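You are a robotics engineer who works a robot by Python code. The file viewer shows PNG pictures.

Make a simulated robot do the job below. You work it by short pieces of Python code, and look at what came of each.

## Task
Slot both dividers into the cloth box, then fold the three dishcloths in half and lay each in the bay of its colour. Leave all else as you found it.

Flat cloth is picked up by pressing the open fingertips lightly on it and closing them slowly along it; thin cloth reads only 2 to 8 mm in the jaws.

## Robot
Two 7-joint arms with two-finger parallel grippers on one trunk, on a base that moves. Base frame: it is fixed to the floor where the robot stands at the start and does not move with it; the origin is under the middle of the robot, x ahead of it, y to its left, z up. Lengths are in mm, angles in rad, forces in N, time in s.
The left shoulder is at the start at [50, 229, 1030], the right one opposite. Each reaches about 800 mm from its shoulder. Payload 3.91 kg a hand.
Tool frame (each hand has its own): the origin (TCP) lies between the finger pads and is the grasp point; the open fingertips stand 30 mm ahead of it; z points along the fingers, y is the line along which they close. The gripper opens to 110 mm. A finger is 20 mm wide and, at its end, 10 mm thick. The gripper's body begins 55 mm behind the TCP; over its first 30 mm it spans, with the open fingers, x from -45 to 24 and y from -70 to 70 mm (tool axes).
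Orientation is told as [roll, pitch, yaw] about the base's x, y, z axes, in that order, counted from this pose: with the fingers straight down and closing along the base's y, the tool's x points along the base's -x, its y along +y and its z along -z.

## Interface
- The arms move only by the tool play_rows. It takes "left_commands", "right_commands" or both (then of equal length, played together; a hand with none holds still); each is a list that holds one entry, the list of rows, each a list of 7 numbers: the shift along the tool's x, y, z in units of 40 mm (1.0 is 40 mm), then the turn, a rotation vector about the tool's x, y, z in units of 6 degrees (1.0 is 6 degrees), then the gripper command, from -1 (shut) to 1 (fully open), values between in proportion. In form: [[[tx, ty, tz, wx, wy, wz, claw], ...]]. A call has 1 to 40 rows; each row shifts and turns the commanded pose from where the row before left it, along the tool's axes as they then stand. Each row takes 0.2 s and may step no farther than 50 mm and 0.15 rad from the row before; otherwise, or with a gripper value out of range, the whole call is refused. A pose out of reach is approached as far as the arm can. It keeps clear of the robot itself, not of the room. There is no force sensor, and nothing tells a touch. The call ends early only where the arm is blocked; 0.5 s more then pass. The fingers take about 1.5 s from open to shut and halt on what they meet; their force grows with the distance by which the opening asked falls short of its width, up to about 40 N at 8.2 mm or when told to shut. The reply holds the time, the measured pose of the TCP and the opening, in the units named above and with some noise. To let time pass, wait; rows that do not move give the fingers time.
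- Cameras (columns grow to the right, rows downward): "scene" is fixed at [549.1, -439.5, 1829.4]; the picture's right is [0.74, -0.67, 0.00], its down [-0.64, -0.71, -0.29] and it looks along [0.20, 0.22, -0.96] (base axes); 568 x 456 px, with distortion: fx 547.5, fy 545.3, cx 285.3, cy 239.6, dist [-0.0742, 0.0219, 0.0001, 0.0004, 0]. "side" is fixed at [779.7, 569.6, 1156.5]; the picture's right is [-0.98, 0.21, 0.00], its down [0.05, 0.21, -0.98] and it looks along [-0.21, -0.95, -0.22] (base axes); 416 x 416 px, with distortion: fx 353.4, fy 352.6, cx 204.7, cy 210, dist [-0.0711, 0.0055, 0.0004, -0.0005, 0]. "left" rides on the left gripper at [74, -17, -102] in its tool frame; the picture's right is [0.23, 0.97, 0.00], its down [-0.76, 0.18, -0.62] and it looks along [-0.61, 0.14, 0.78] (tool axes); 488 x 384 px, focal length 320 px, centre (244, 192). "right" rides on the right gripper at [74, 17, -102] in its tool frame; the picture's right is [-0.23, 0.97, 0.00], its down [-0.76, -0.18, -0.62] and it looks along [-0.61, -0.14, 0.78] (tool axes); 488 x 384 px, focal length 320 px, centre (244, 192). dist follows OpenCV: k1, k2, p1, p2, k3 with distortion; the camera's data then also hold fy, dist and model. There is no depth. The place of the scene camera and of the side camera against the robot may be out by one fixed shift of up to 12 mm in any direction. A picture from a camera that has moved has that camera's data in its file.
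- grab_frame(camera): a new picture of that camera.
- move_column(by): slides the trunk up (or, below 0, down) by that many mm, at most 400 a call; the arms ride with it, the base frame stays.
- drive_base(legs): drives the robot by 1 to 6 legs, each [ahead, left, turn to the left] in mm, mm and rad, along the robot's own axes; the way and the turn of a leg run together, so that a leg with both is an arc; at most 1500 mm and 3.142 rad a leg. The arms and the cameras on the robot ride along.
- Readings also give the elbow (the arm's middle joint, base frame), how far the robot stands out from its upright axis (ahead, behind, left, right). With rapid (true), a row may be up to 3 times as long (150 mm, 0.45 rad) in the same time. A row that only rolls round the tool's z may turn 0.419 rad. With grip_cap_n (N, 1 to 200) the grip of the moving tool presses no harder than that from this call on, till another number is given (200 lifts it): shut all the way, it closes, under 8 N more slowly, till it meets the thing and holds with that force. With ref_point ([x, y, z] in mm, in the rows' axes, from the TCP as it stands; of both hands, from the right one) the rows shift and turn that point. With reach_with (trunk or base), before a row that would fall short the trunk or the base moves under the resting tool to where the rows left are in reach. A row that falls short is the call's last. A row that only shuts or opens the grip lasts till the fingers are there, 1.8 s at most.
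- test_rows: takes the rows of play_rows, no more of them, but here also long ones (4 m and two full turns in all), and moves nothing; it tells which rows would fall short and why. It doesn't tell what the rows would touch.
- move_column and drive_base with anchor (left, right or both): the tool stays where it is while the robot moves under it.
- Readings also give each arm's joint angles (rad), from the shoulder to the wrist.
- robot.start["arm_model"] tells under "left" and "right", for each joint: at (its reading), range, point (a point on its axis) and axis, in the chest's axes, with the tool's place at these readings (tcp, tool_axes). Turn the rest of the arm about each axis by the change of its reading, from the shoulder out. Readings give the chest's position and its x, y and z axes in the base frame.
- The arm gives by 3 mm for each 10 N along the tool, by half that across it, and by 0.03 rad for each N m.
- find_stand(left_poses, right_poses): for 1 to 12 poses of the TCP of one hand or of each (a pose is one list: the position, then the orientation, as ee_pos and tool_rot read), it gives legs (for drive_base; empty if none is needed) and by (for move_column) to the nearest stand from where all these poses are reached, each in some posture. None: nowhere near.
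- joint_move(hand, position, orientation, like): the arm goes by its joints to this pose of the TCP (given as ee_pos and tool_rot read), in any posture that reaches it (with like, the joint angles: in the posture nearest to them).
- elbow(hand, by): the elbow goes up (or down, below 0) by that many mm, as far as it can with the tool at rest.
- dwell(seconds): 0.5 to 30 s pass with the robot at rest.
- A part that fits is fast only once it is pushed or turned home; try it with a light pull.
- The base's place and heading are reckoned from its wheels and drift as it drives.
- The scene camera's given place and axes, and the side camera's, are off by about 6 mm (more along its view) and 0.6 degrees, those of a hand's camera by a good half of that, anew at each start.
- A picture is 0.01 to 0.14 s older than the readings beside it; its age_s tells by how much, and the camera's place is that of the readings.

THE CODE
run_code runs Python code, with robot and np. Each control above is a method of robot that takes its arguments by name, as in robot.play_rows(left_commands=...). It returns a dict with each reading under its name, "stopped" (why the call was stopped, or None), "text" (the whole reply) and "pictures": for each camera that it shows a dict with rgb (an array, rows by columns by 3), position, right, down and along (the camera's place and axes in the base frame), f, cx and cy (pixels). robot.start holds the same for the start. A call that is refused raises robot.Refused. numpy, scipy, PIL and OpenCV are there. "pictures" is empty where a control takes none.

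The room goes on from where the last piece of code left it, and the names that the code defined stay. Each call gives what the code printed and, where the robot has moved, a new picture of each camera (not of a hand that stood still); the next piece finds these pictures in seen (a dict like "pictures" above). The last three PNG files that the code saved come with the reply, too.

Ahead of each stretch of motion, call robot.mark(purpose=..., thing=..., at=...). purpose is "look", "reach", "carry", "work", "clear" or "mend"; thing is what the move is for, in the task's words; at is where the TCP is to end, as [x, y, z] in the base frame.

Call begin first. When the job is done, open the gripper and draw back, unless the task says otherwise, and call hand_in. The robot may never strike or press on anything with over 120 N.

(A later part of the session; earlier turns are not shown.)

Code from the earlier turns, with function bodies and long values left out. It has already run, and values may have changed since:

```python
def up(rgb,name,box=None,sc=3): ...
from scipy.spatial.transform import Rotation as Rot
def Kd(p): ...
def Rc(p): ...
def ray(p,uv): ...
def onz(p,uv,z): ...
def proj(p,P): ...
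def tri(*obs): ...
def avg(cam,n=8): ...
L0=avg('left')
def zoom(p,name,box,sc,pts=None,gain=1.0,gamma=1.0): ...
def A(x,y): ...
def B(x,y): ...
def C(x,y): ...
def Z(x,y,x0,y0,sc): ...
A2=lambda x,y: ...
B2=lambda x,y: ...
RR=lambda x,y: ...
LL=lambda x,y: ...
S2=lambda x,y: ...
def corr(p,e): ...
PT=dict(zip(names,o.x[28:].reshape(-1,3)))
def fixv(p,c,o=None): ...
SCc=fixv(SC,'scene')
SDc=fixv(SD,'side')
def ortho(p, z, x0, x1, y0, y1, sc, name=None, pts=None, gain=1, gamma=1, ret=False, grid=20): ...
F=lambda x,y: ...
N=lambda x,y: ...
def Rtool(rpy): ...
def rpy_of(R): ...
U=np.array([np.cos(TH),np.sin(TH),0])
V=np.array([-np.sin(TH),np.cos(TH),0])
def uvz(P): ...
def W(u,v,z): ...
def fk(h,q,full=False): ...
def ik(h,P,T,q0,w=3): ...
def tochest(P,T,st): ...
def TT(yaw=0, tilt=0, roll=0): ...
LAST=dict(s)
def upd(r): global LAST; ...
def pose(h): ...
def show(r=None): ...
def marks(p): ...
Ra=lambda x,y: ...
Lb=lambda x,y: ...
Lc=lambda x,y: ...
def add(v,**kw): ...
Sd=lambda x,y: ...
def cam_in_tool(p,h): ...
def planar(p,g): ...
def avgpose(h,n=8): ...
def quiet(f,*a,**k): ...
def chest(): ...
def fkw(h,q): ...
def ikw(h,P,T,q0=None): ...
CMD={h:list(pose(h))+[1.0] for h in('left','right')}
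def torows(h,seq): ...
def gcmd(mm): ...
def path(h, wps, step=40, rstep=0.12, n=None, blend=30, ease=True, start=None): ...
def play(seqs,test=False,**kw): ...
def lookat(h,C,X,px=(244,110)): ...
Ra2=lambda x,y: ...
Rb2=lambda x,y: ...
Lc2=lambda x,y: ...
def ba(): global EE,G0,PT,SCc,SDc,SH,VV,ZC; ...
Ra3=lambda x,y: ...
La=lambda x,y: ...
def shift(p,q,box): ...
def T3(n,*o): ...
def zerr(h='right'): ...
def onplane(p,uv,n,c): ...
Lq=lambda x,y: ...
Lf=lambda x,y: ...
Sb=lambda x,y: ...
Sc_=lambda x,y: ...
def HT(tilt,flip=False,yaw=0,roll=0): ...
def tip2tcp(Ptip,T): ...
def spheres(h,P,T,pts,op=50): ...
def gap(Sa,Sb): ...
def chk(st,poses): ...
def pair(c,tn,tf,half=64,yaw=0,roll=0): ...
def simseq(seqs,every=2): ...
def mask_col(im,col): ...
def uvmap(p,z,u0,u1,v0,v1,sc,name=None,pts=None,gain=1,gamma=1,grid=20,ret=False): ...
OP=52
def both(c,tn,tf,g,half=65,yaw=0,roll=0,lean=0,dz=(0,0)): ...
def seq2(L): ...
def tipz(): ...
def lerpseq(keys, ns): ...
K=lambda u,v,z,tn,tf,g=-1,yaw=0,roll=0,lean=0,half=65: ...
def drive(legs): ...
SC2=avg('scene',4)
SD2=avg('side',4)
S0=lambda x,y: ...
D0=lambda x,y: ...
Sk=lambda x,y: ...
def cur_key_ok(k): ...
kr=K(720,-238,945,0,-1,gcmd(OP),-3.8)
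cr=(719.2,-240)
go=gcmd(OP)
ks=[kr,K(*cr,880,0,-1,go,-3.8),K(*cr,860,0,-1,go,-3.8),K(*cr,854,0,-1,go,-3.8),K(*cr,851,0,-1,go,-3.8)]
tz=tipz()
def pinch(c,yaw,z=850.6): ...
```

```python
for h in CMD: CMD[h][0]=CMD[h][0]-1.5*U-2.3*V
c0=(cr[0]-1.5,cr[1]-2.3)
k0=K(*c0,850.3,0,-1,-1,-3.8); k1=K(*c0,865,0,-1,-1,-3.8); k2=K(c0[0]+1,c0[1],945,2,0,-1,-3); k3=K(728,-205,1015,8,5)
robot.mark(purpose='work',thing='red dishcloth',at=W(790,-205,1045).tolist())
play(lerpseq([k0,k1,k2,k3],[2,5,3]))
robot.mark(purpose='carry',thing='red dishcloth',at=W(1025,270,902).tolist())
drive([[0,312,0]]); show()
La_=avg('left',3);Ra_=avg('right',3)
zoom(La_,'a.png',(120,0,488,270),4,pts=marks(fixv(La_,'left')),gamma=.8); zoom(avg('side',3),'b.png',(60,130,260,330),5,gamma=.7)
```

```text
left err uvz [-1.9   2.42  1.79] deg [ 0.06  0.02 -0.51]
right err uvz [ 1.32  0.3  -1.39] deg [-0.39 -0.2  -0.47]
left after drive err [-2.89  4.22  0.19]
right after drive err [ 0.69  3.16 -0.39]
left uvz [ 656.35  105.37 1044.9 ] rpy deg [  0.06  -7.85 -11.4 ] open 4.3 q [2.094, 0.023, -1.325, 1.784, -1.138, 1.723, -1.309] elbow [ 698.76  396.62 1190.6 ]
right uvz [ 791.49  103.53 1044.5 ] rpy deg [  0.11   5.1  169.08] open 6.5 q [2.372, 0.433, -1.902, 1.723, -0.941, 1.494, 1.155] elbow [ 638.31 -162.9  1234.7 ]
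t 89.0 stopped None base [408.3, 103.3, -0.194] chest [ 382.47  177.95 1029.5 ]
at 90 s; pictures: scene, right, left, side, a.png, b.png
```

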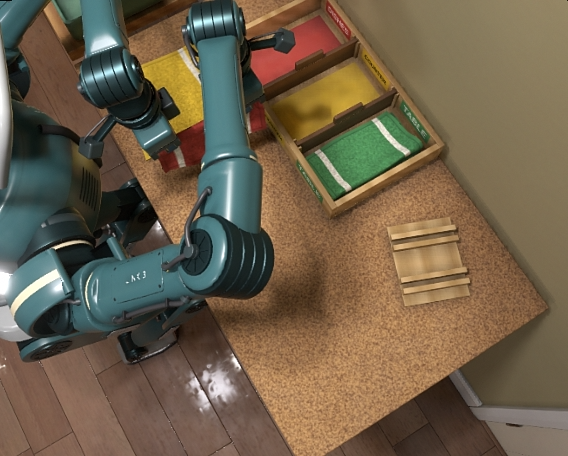

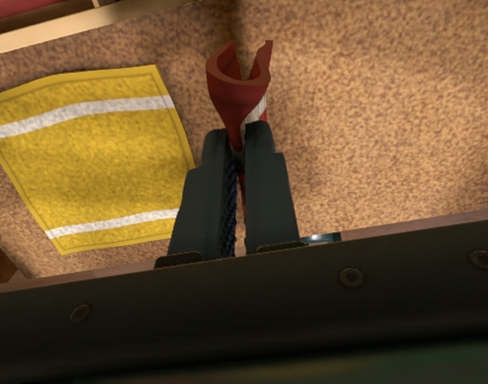

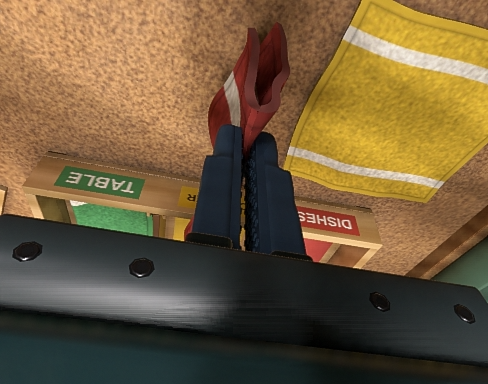

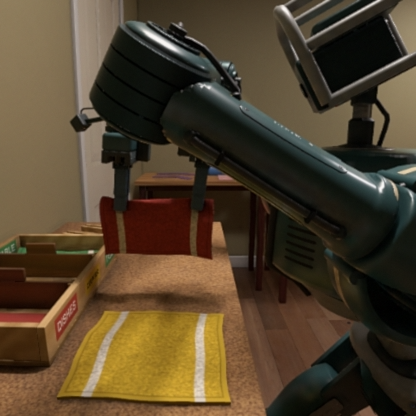

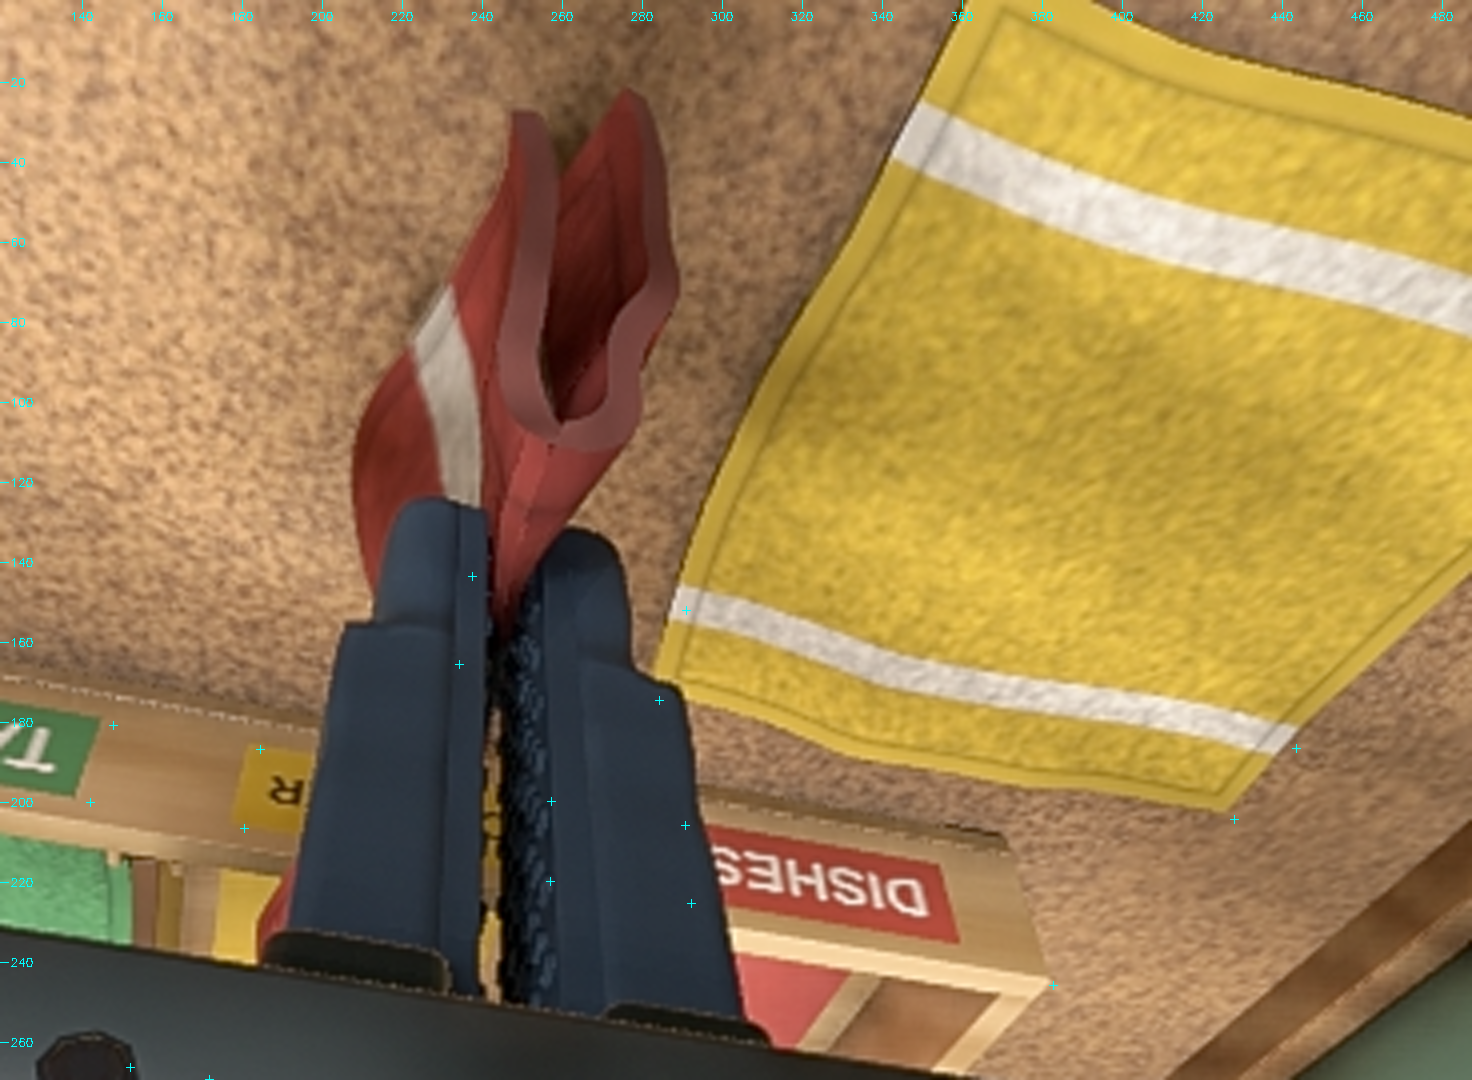

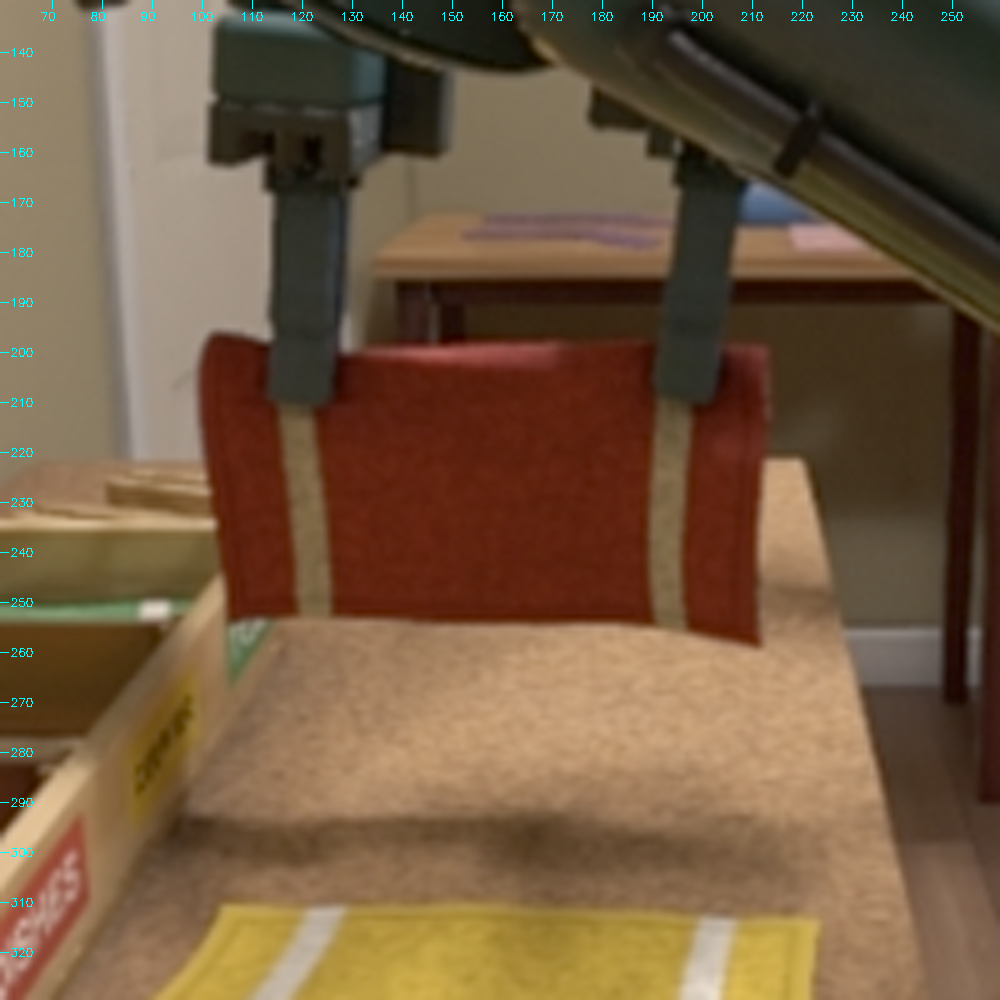

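```python
Lz=lambda x,y:Z(x,y,120,0,4); lf=fixv(La_,'left')
D=[]
for n,uv in{'t1':(101,718),'t2':(76,795),'c4':(247,745),'c3':(233,820),'yFL':(1227,811),'ys2':(1289,739),'ys1':(674,603),'box NL top':(1050,981)}.items():
    z=PT[n][2]-(2 if n[0]=='y' else 0.5); d_=uvz(onz(lf,Lz(*uv),z)-PT[n]); D.append(d_); print(n,d_)
rf=fixv(Ra_,'right')
for n,uv in{'yFR':(155,65),'yNL':(63,254)}.items(): print('right',n,uvz(onz(rf,uv,854)-PT[n]))
def resync():
    for h in CMD:
        P,T=pose(h); Pf,Tf,_=fkw(h,LAST[h+'_joint angles']); print(h,uvz(P-CMD[h][0]),uvz(Pf-CMD[h][0]),np.degrees(Rot.from_matrix(T@CMD[h][1].T).as_rotvec()))
resync()
uvmap(lf,854,590,870,140,420,3,'a.png',pts=[uvz(PT[k]) for k in('yNL','yFL','yFR','yNR')]); uvmap(rf,854,590,870,140,420,3,'b.png',pts=[uvz(PT[k]) for k in('yNL','yFL','yFR','yNR')])
```

```text
t1 [-1.32 -3.64 -0.5 ]
t2 [-1.22 -3.97 -0.5 ]
c4 [-0.19 -4.04 -0.5 ]
c3 [-1.96 -3.2  -0.5 ]
yFL [-1.15 -2.43 -2.  ]
ys2 [-1.28 -2.37 -2.  ]
ys1 [ 0.01 -3.38 -2.  ]
box NL top [-1.23 -1.58 -0.5 ]
right yFR [-3.69  0.02 -3.03]
right yNL [-2.08 -1.48 -2.13]
left [-2.89  4.22  0.19] [-2.17  4.61  0.  ] [ 0.09  0.14 -0.05]
right [ 0.69  3.16 -0.39] [ 1.28  3.62 -0.65] [-0.13 -0.08  0.41]
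at 90 s; pictures: a.png, b.png
```

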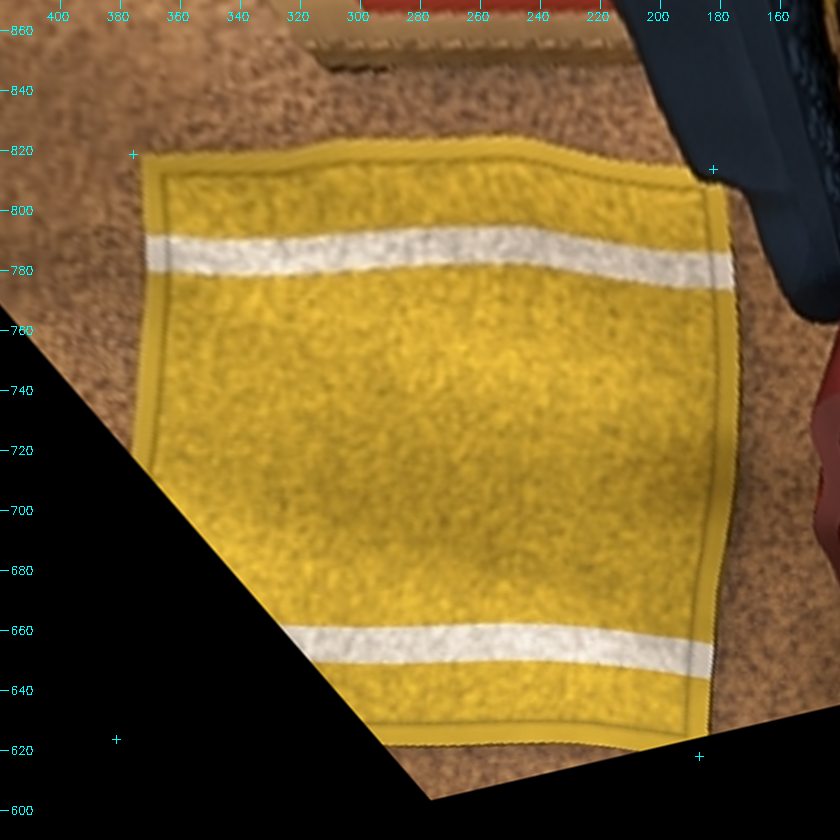

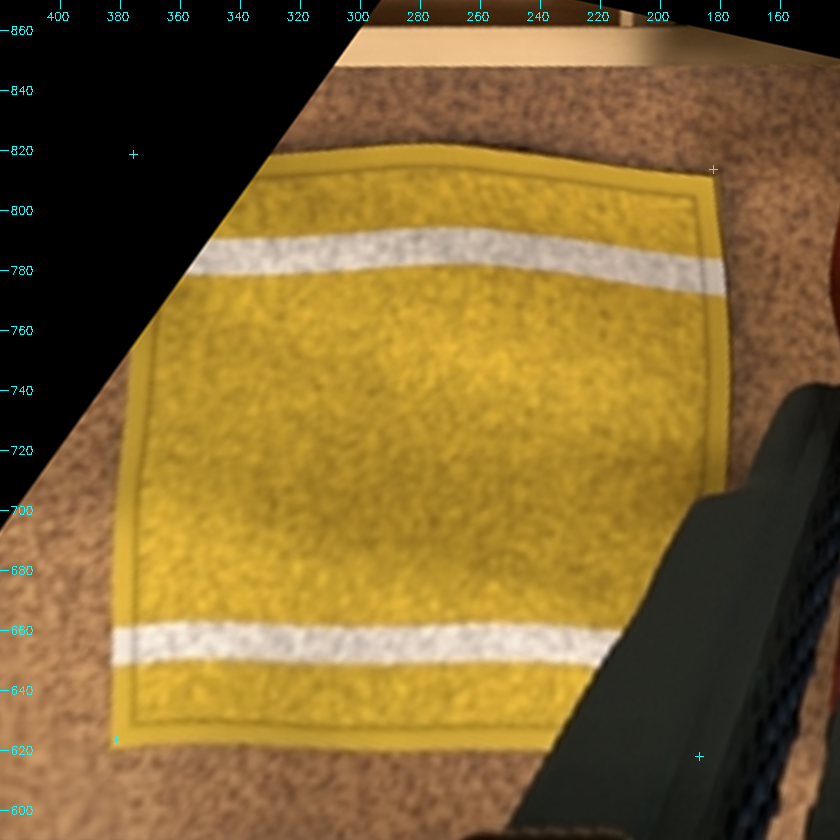

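```python
for h in CMD: CMD[h][0]=CMD[h][0]-0.8*U+3.8*V
cc=uvz((CMD['left'][0]+30*CMD['left'][1][:,2]+CMD['right'][0]+30*CMD['right'][1][:,2])/2); print(cc)
k3=K(*cc,8,5); k3b=K(738,120,1015,9,6,lean=.3); k3c=K(810,195,1014,15,12,lean=2.5); k4=K(900,209,1012,21,19,lean=4); k5=K(962,210,998,25,23,lean=5); k6=K(968.5,207.5,955,25,23,lean=5)
k7=K(968.5,200.5,938,25,23,lean=5); k7b=K(968.5,217.5,926,25,23,lean=5); k8=K(968.5,269.5,877,25,23,lean=5)
carry=lerpseq([k3,k3b,k3c,k4,k5,k6],[1,4,3,3,3]); lay=lerpseq([k6,k7,k7b,k8],[2,2,6])
gg=gcmd(19)
ka=K(968.5,270.5,876,25,23,gg,lean=5); kb=K(968.5,271,877,25,23,gg,lean=5); kc=K(967.5,274.5,897,25,23,gg,lean=5); kd=K(945,273,965,23,21,gcmd(30),lean=5)
out=lerpseq([k8,ka,kb,kc,kd],[2,2,3,3])
full={h:carry[h]+lay[h]+out[h] for h in carry}; simseq(full,4); r=play(full,test=True)
if 'every row' in r['text']:
    play(carry); show()
    La_=avg('left',3);Ra_=avg('right',3)
    zoom(La_,'a.png',(100,0,440,270),3.5,gamma=.7);zoom(Ra_,'b.png',(60,0,400,270),3.5,gamma=.7)
```

```text
[ 727.62  104.54 1015.  ]
0  l [ 668.  120. 1045.] q2 0.08 q7 -1.32 e 0.0 r [ 800.  120. 1045.] q2 0.38 q7 1.16 e 0.0 gap (np.float64(40.0), (21, 21)) umax 889
4  l [ 737.  196. 1043.] q2 0.36 q7 -1.52 e 0.0 r [ 869.  194. 1043.] q2 0.13 q7 1.10 e 0.0 gap (np.float64(41.8), (21, 21)) umax 945
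8  l [ 844.  211. 1035.] q2 0.40 q7 -1.78 e 0.0 r [ 975.  207. 1035.] q2 -0.04 q7 0.88 e 0.0 gap (np.float64(34.3), (23, 13)) umax 1034
12  l [889. 211. 996.] q2 0.39 q7 -1.83 e 0.0 r [1020.  206.  997.] q2 -0.10 q7 0.80 e 0.0 gap (np.float64(28.9), (23, 13)) umax 1073
16  l [891. 211. 959.] q2 0.40 q7 -1.80 e 0.0 r [1022.  207.  960.] q2 -0.09 q7 0.84 e 0.0 gap (np.float64(32.8), (23, 13)) umax 1075
20  l [891. 246. 929.] q2 0.52 q7 -1.82 e 0.0 r [1022.  241.  929.] q2 -0.20 q7 0.85 e 0.0 gap (np.float64(33.6), (23, 13)) umax 1075
24  l [891. 272. 904.] q2 0.60 q7 -1.83 e 0.0 r [1022.  268.  904.] q2 -0.30 q7 0.83 e 0.0 gap (np.float64(32.1), (23, 13)) umax 1075
28  l [890. 275. 911.] q2 0.61 q7 -1.84 e 0.0 r [1021.  270.  911.] q2 -0.32 q7 0.82 e 0.0 gap (np.float64(31.1), (23, 13)) umax 1075
32  l [875. 276. 970.] q2 0.61 q7 -1.87 e 0.0 r [1006.  271.  970.] q2 -0.31 q7 0.80 e 0.0 gap (np.float64(29.9), (23, 13)) umax 1063
33  l [868. 275. 993.] q2 0.60 q7 -1.88 e 0.0 r [999. 271. 993.] q2 -0.31 q7 0.79 e 0.0 gap (np.float64(29.4), (23, 13)) umax 1057
every row is in reach
left err uvz [-0.58  0.87 -0.49] deg [ 0.28  0.05 -0.31]
right err uvz [-1.    1.27 -0.61] deg [-0.05 -0.06  0.63]
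left uvz [890.25 210.74 981.6 ] rpy deg [ -5.21 -24.81  -9.11] open 4.3 q [1.838, 0.394, -1.511, 1.681, -1.703, 1.506, -1.833] elbow [ 716.38  507.21 1106.9 ]
right uvz [1020.78  206.37  981.9 ] rpy deg [ -5.39  22.98 167.53] open 6.5 q [1.963, -0.086, -1.965, 0.752, -1.222, 1.236, 0.808] elbow [ 718.4    -4.71 1139.5 ]
t 93.4 stopped None base [408.4, 103.5, -0.194] chest [ 382.38  178.44 1029.9 ]
at 95 s; pictures: scene, right, left, side, a.png, b.png
```

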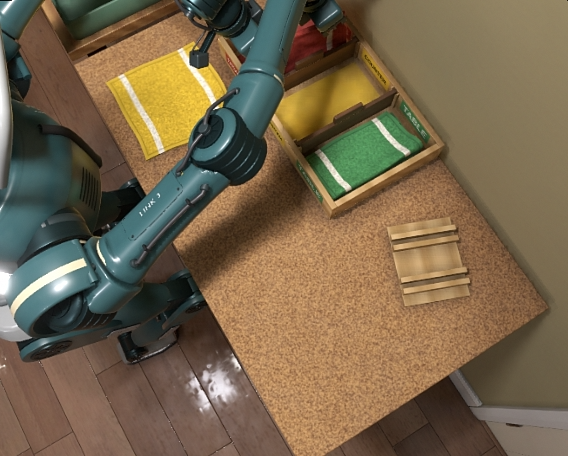

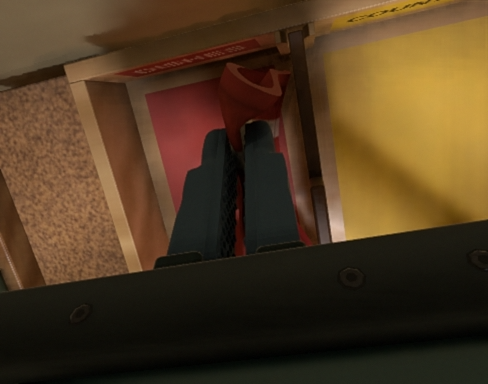

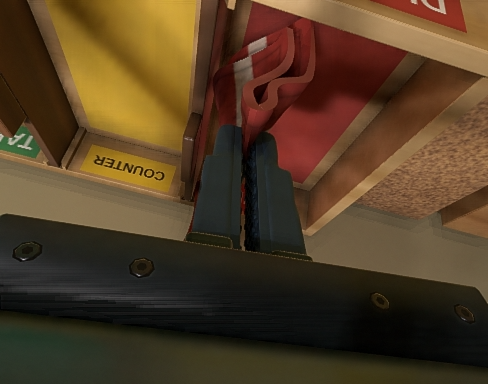

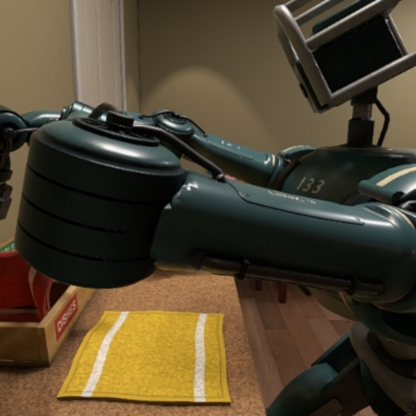

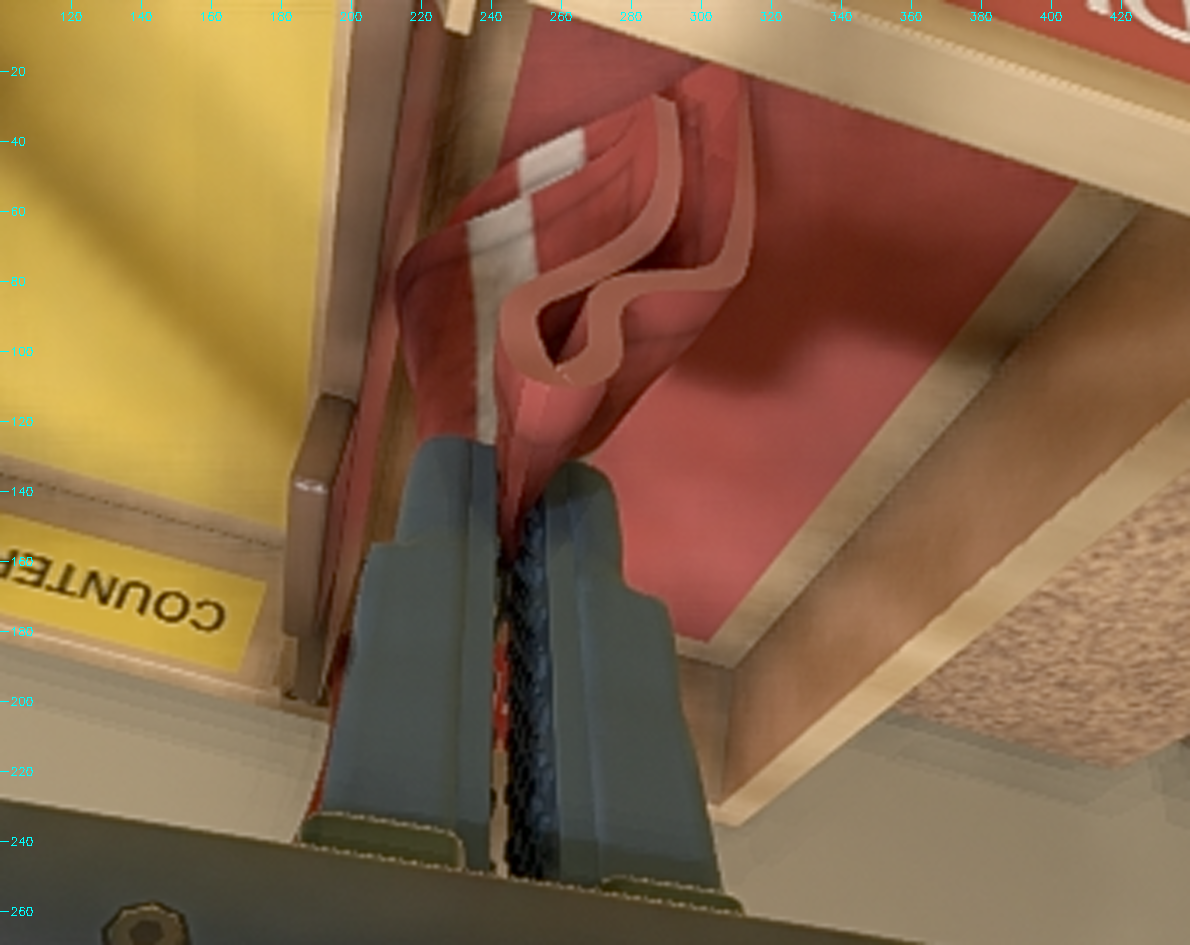

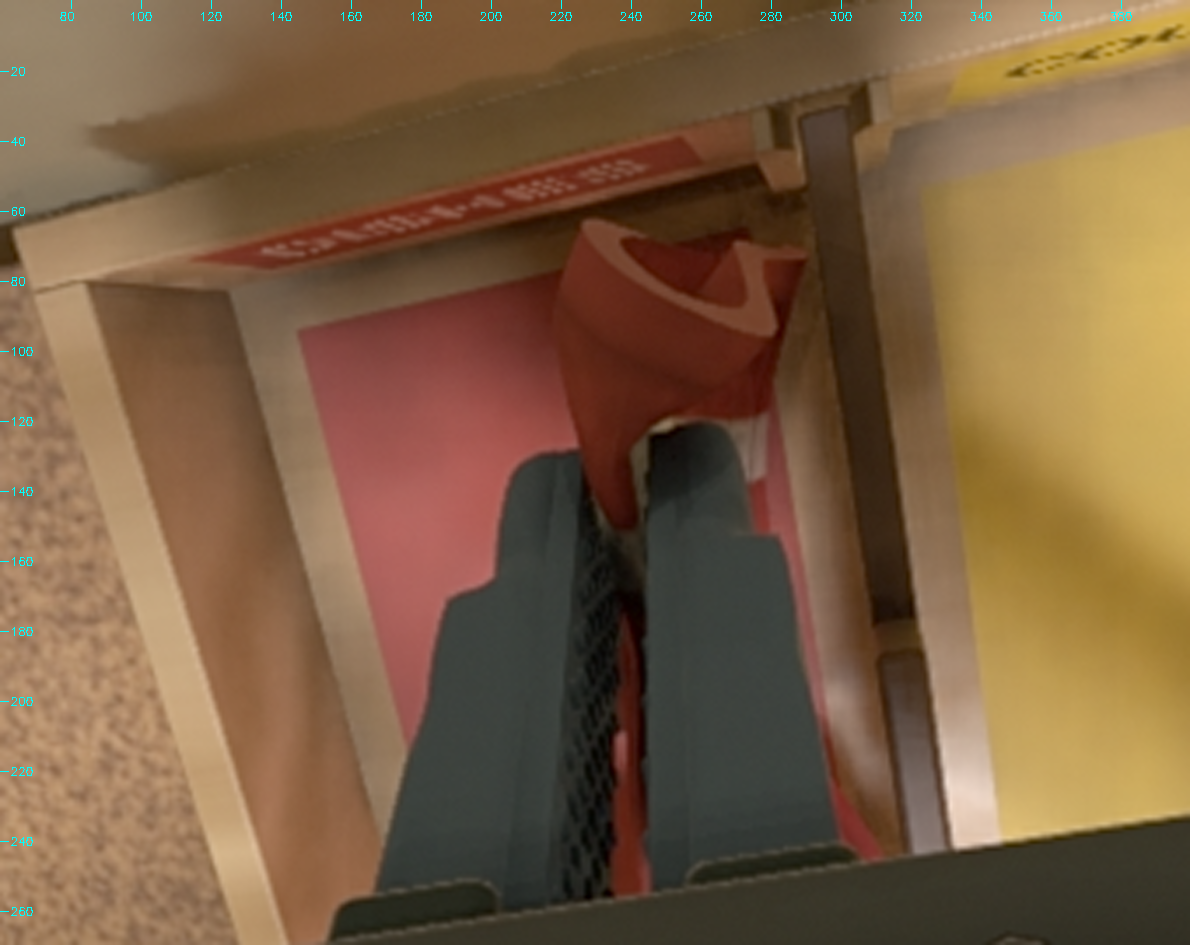

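```python
lf=fixv(La_,'left'); Lz=lambda x,y:Z(x,y,100,0,3.5)
print('cam',uvz(lf['position']))
for u in(872,880,890):
    print(u,[uvz(onplane(lf,Lz(*p),U,u))[1:].round().tolist() for p in[(565,375),(515,320),(590,265),(665,200),(662,97)]],[uvz(onplane(lf,Lz(*p),U,u))[1:].round().tolist() for p in[(610,350),(610,295),(735,270),(745,180),(740,72)]])
print('stripe foot',uvz(onplane(lf,Lz(552,137),U,908)),'bulge',uvz(onz(lf,Lz(398,275),884)))
zoom(avg('side',3),'a.png',(0,235,110,345),9,gamma=.7); zoom(avg('scene',3),'b.png',(230,0,370,100),9,gamma=.7)
```

```text
cam [ 778.96  200.22 1041.63]
872 [[210.0, 955.0], [204.0, 950.0], [211.0, 938.0], [218.0, 924.0], [216.0, 905.0]] [[215.0, 950.0], [214.0, 942.0], [228.0, 932.0], [228.0, 916.0], [225.0, 895.0]]
880 [[211.0, 948.0], [204.0, 942.0], [212.0, 929.0], [220.0, 913.0], [217.0, 893.0]] [[216.0, 942.0], [215.0, 933.0], [231.0, 922.0], [230.0, 905.0], [228.0, 882.0]]
890 [[212.0, 939.0], [204.0, 932.0], [213.0, 918.0], [222.0, 901.0], [218.0, 878.0]] [[218.0, 932.0], [216.0, 923.0], [234.0, 911.0], [233.0, 891.0], [230.0, 866.0]]
stripe foot [908.   203.84 871.17] bulge [935.99 182.97 884.  ]
at 95 s; pictures: a.png, b.png
```

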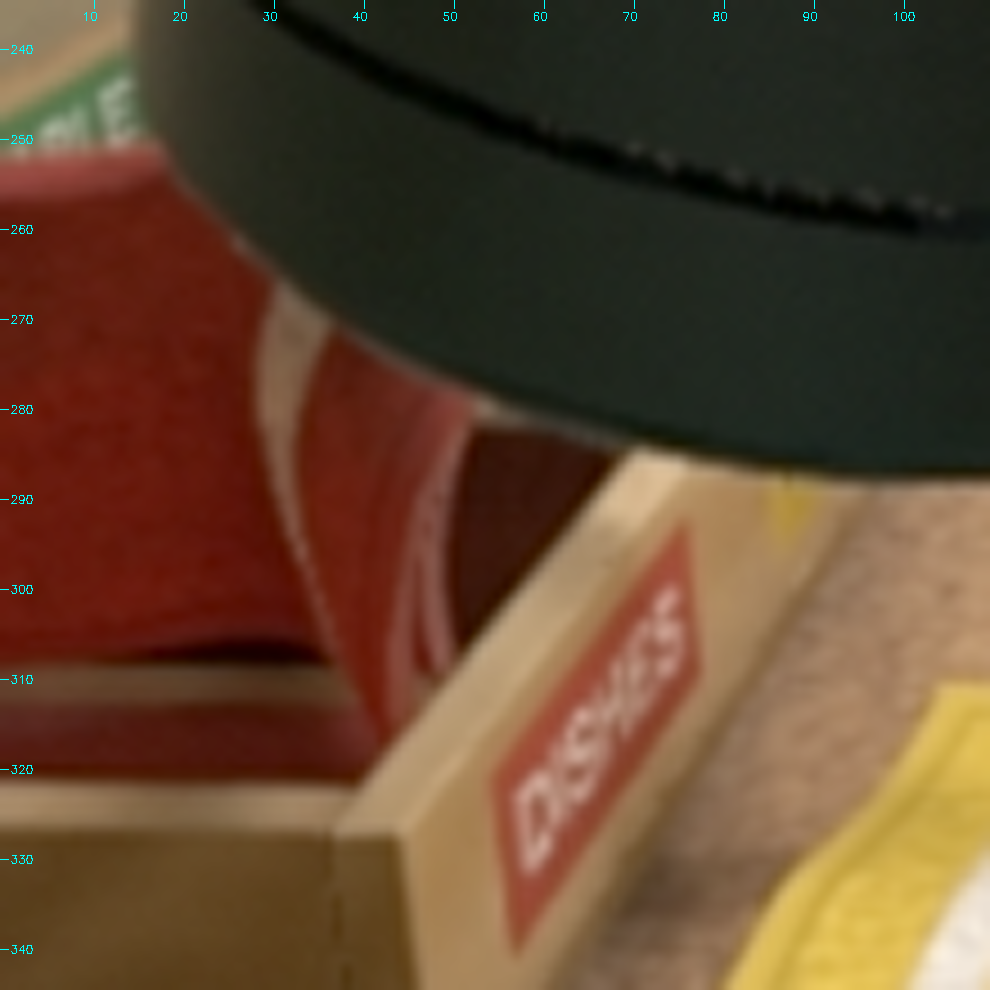

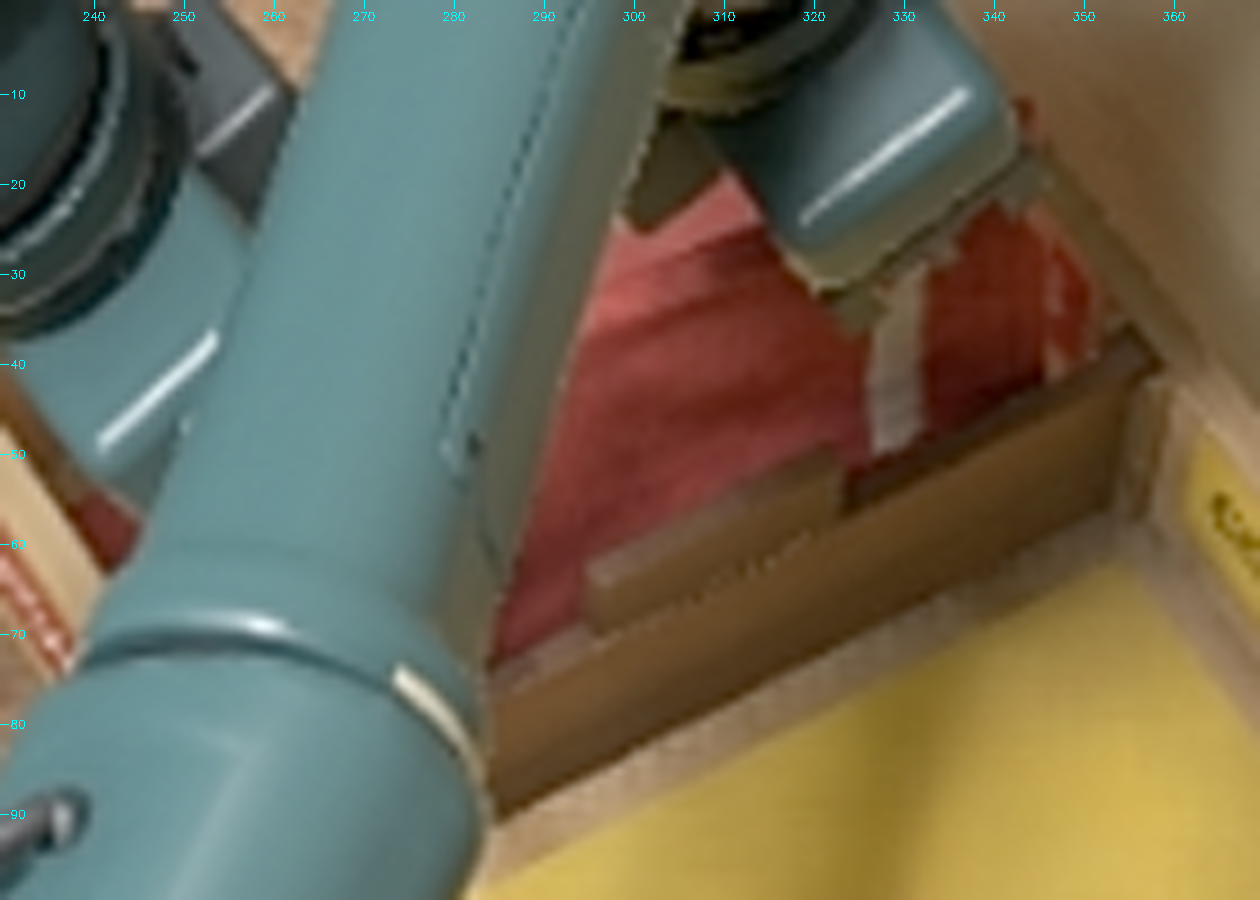

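```python
def twist(seq,a0,a1,h='left'):
    n=len(seq[h]); seq=dict(seq)
    seq[h]=[(P,T@Rot.from_euler('z',-np.radians(a0+(a1-a0)*(i+1)/n)).as_matrix(),g) for i,(P,T,g) in enumerate(seq[h])]; return seq
k7=K(968.5,199,942,25,23,lean=5); k7b=K(968.5,216,932,25,23,lean=5); k7c=K(968.5,243,915,25,23,lean=5)
s1=twist(lerpseq([k6,k7],[2]),0,10); s2=twist(lerpseq([k7,k7b,k7c],[2,3]),10,10)
play({h:s1[h]+s2[h] for h in s1})
La_=avg('left',3);Ra_=avg('right',3)
zoom(La_,'a.png',(60,0,400,270),3.5,gamma=.7);zoom(Ra_,'b.png',(60,0,400,270),3.5,gamma=.7); zoom(avg('side',3),'c.png',(0,235,110,345),9,gamma=.7)
```

```text
left err uvz [-1.53  0.13  0.41] deg [ 0.12  0.   -0.31]
right err uvz [-1.31 -0.16 -1.01] deg [ 0.05 -0.08  0.68]
at 96 s; pictures: scene, right, left, side, a.png, b.png, c.png
```

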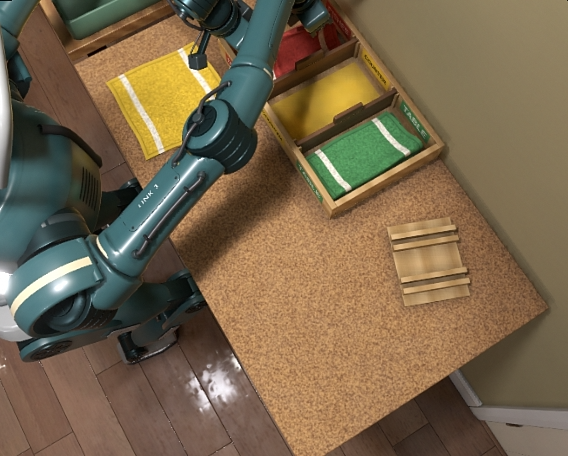

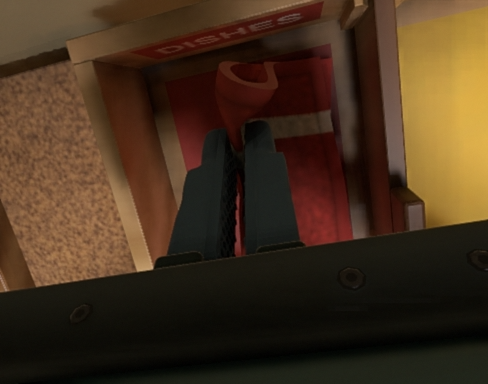

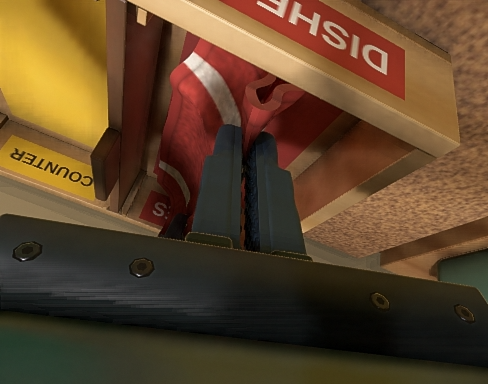

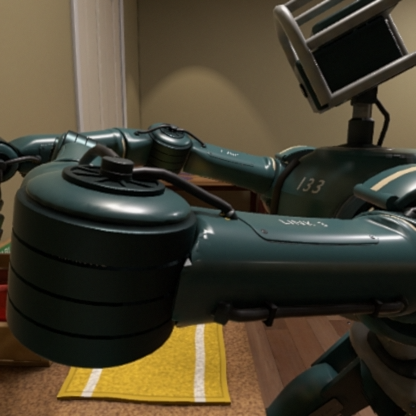

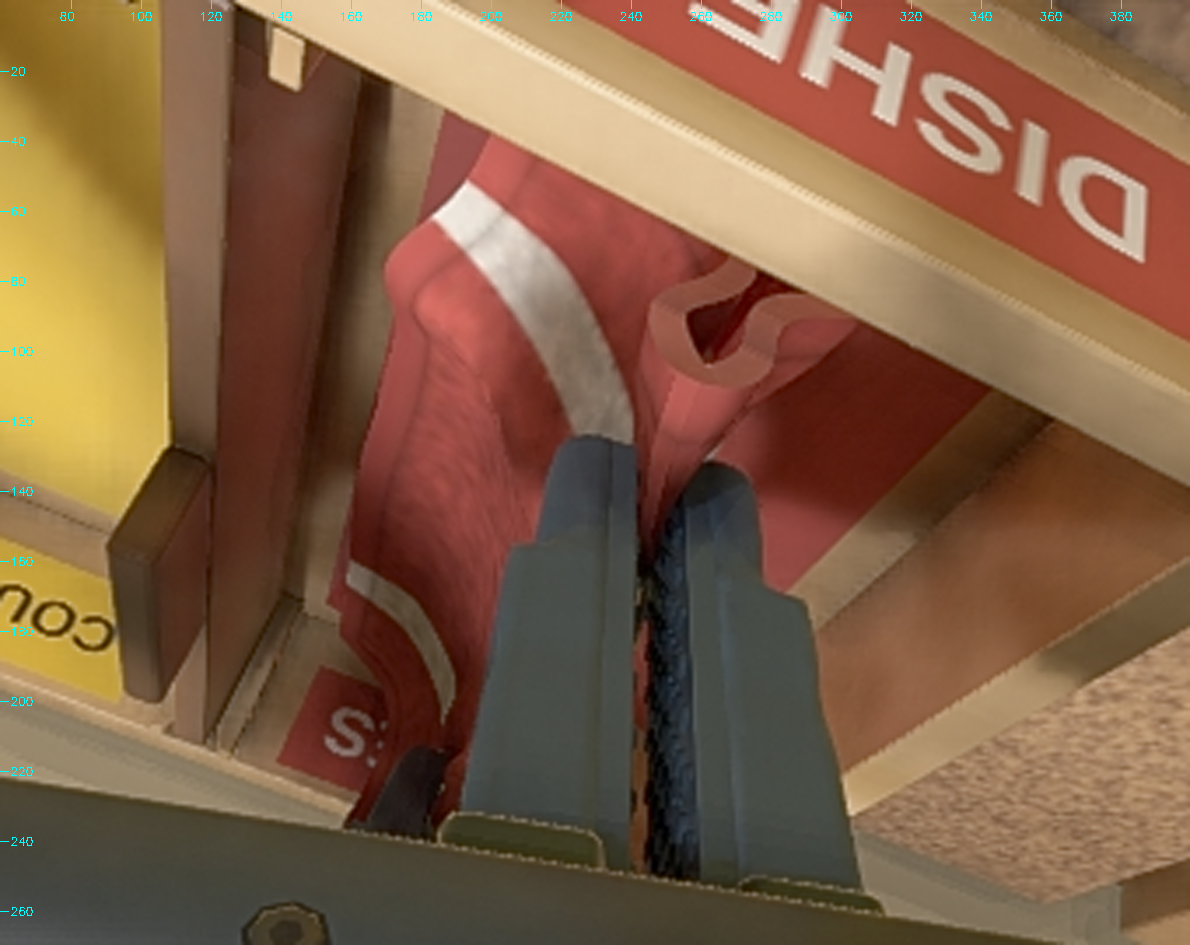

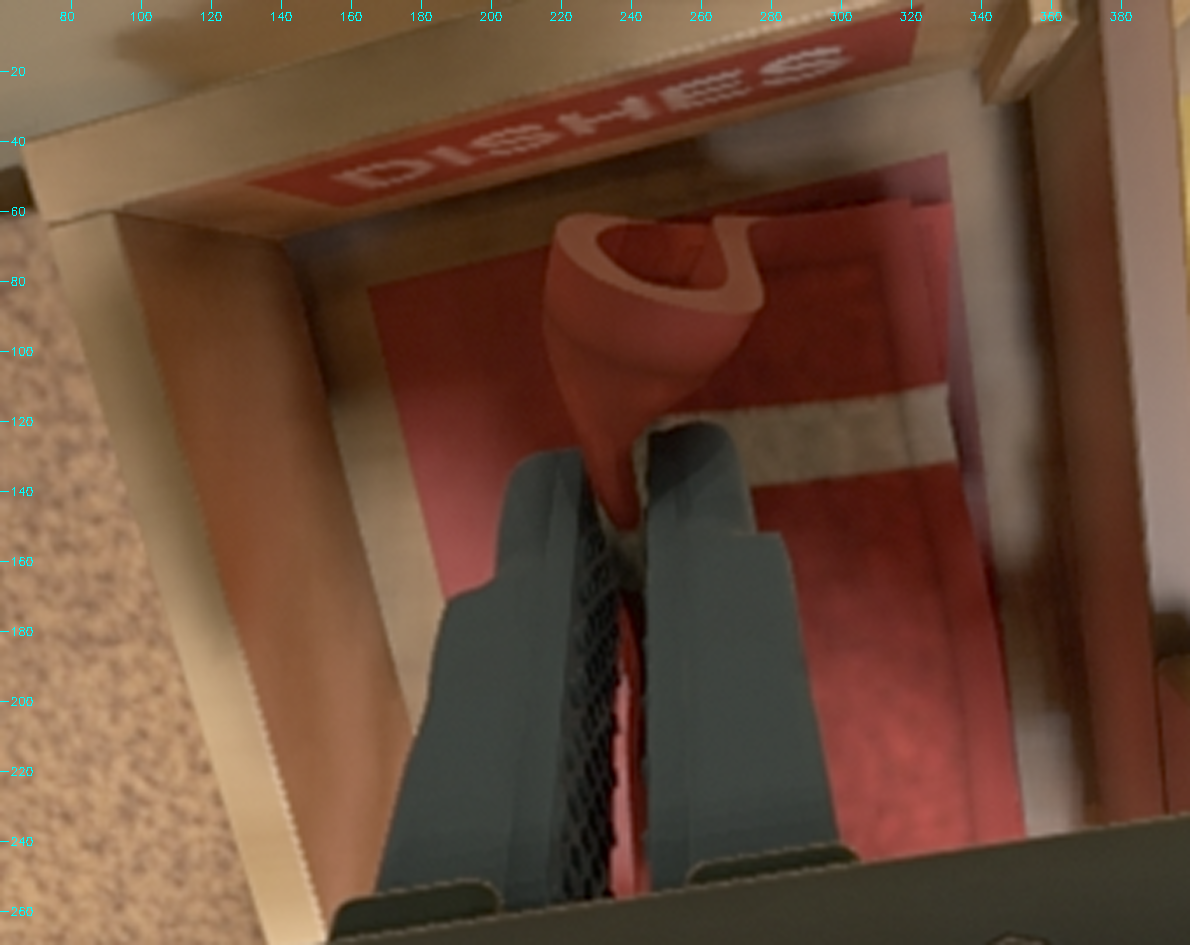

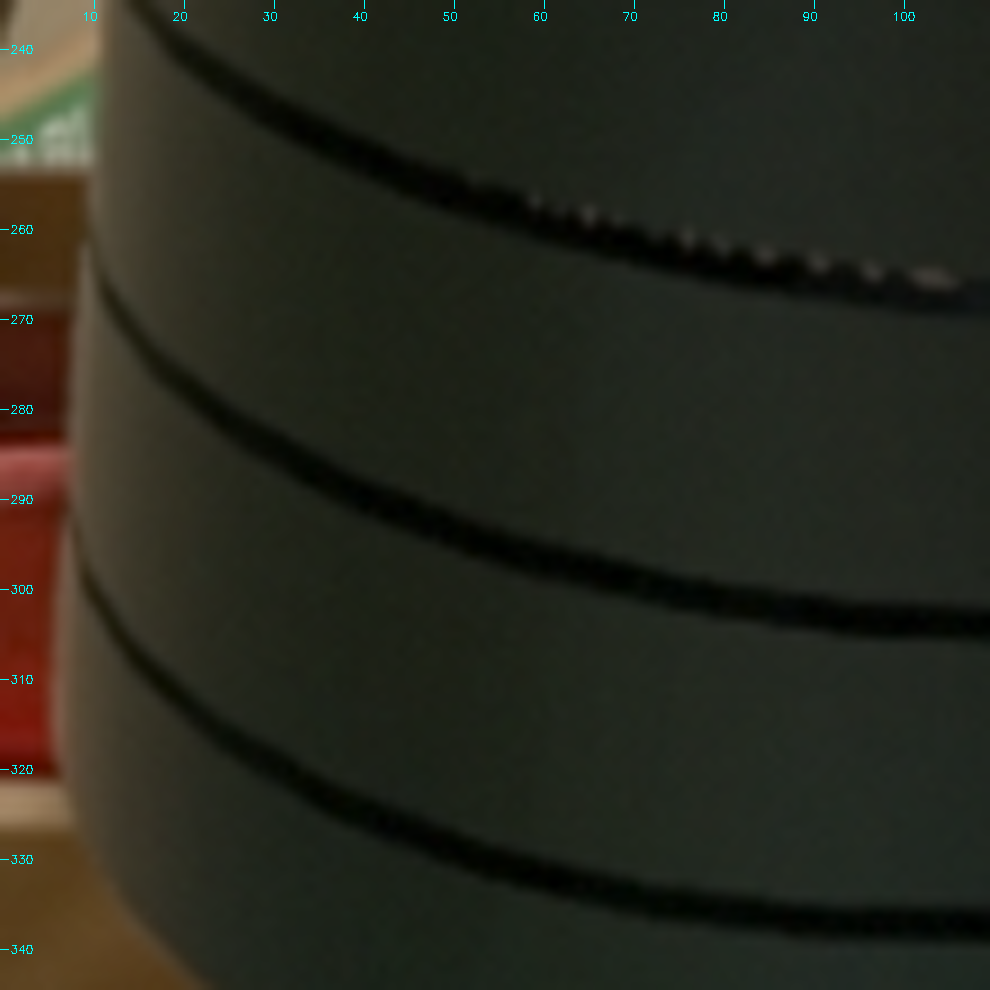

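```python
k7d=K(968.5,261,895,25,23,lean=5); k8=K(968.5,270,877,25,23,lean=5)
play(twist(lerpseq([k7c,k7d,k8],[2,2]),10,0))
print(tipz())
robot.mark(purpose='clear',thing='red dishcloth',at=W(999,271,993).tolist())
play(lerpseq([k8,ka,kb,kc,kd],[2,2,3,3])); show()
La_=avg('left',3);Ra_=avg('right',3)
zoom(La_,'a.png',(60,0,400,270),3.5,gamma=.7);zoom(Ra_,'b.png',(100,0,440,270),3.5,gamma=.7)
```

```text
left err uvz [-2.26  1.    0.21] deg [0.2  0.18 0.1 ]
right err uvz [-0.57  0.49 -1.51] deg [ 0.05 -0.08  0.68]
[[877.2 877.7 877. ]
 [875.5 875.3 877. ]]
left err uvz [-3.33  1.01  1.49] deg [-0.04 -0.18  0.17]
right err uvz [-0.6  -0.14 -1.4 ] deg [-0.16 -0.14  0.4 ]
left uvz [864.95 276.42 994.  ] rpy deg [ -5.44 -23.09  -8.71] open 30.3 q [1.874, 0.604, -1.494, 1.84, -1.621, 1.536, -1.876] elbow [ 685.4  567.  1112.3]
right uvz [998.65 270.42 991.5 ] rpy deg [ -5.21  21.08 167.53] open 29.9 q [1.937, -0.305, -1.916, 0.496, -1.206, 1.349, 0.789] elbow [ 706.24   61.49 1125.2 ]
t 105.3 stopped None base [408.4, 103.5, -0.194] chest [ 382.67  178.5  1029.5 ]
at 105 s; pictures: scene, right, left, side, a.png, b.png
```

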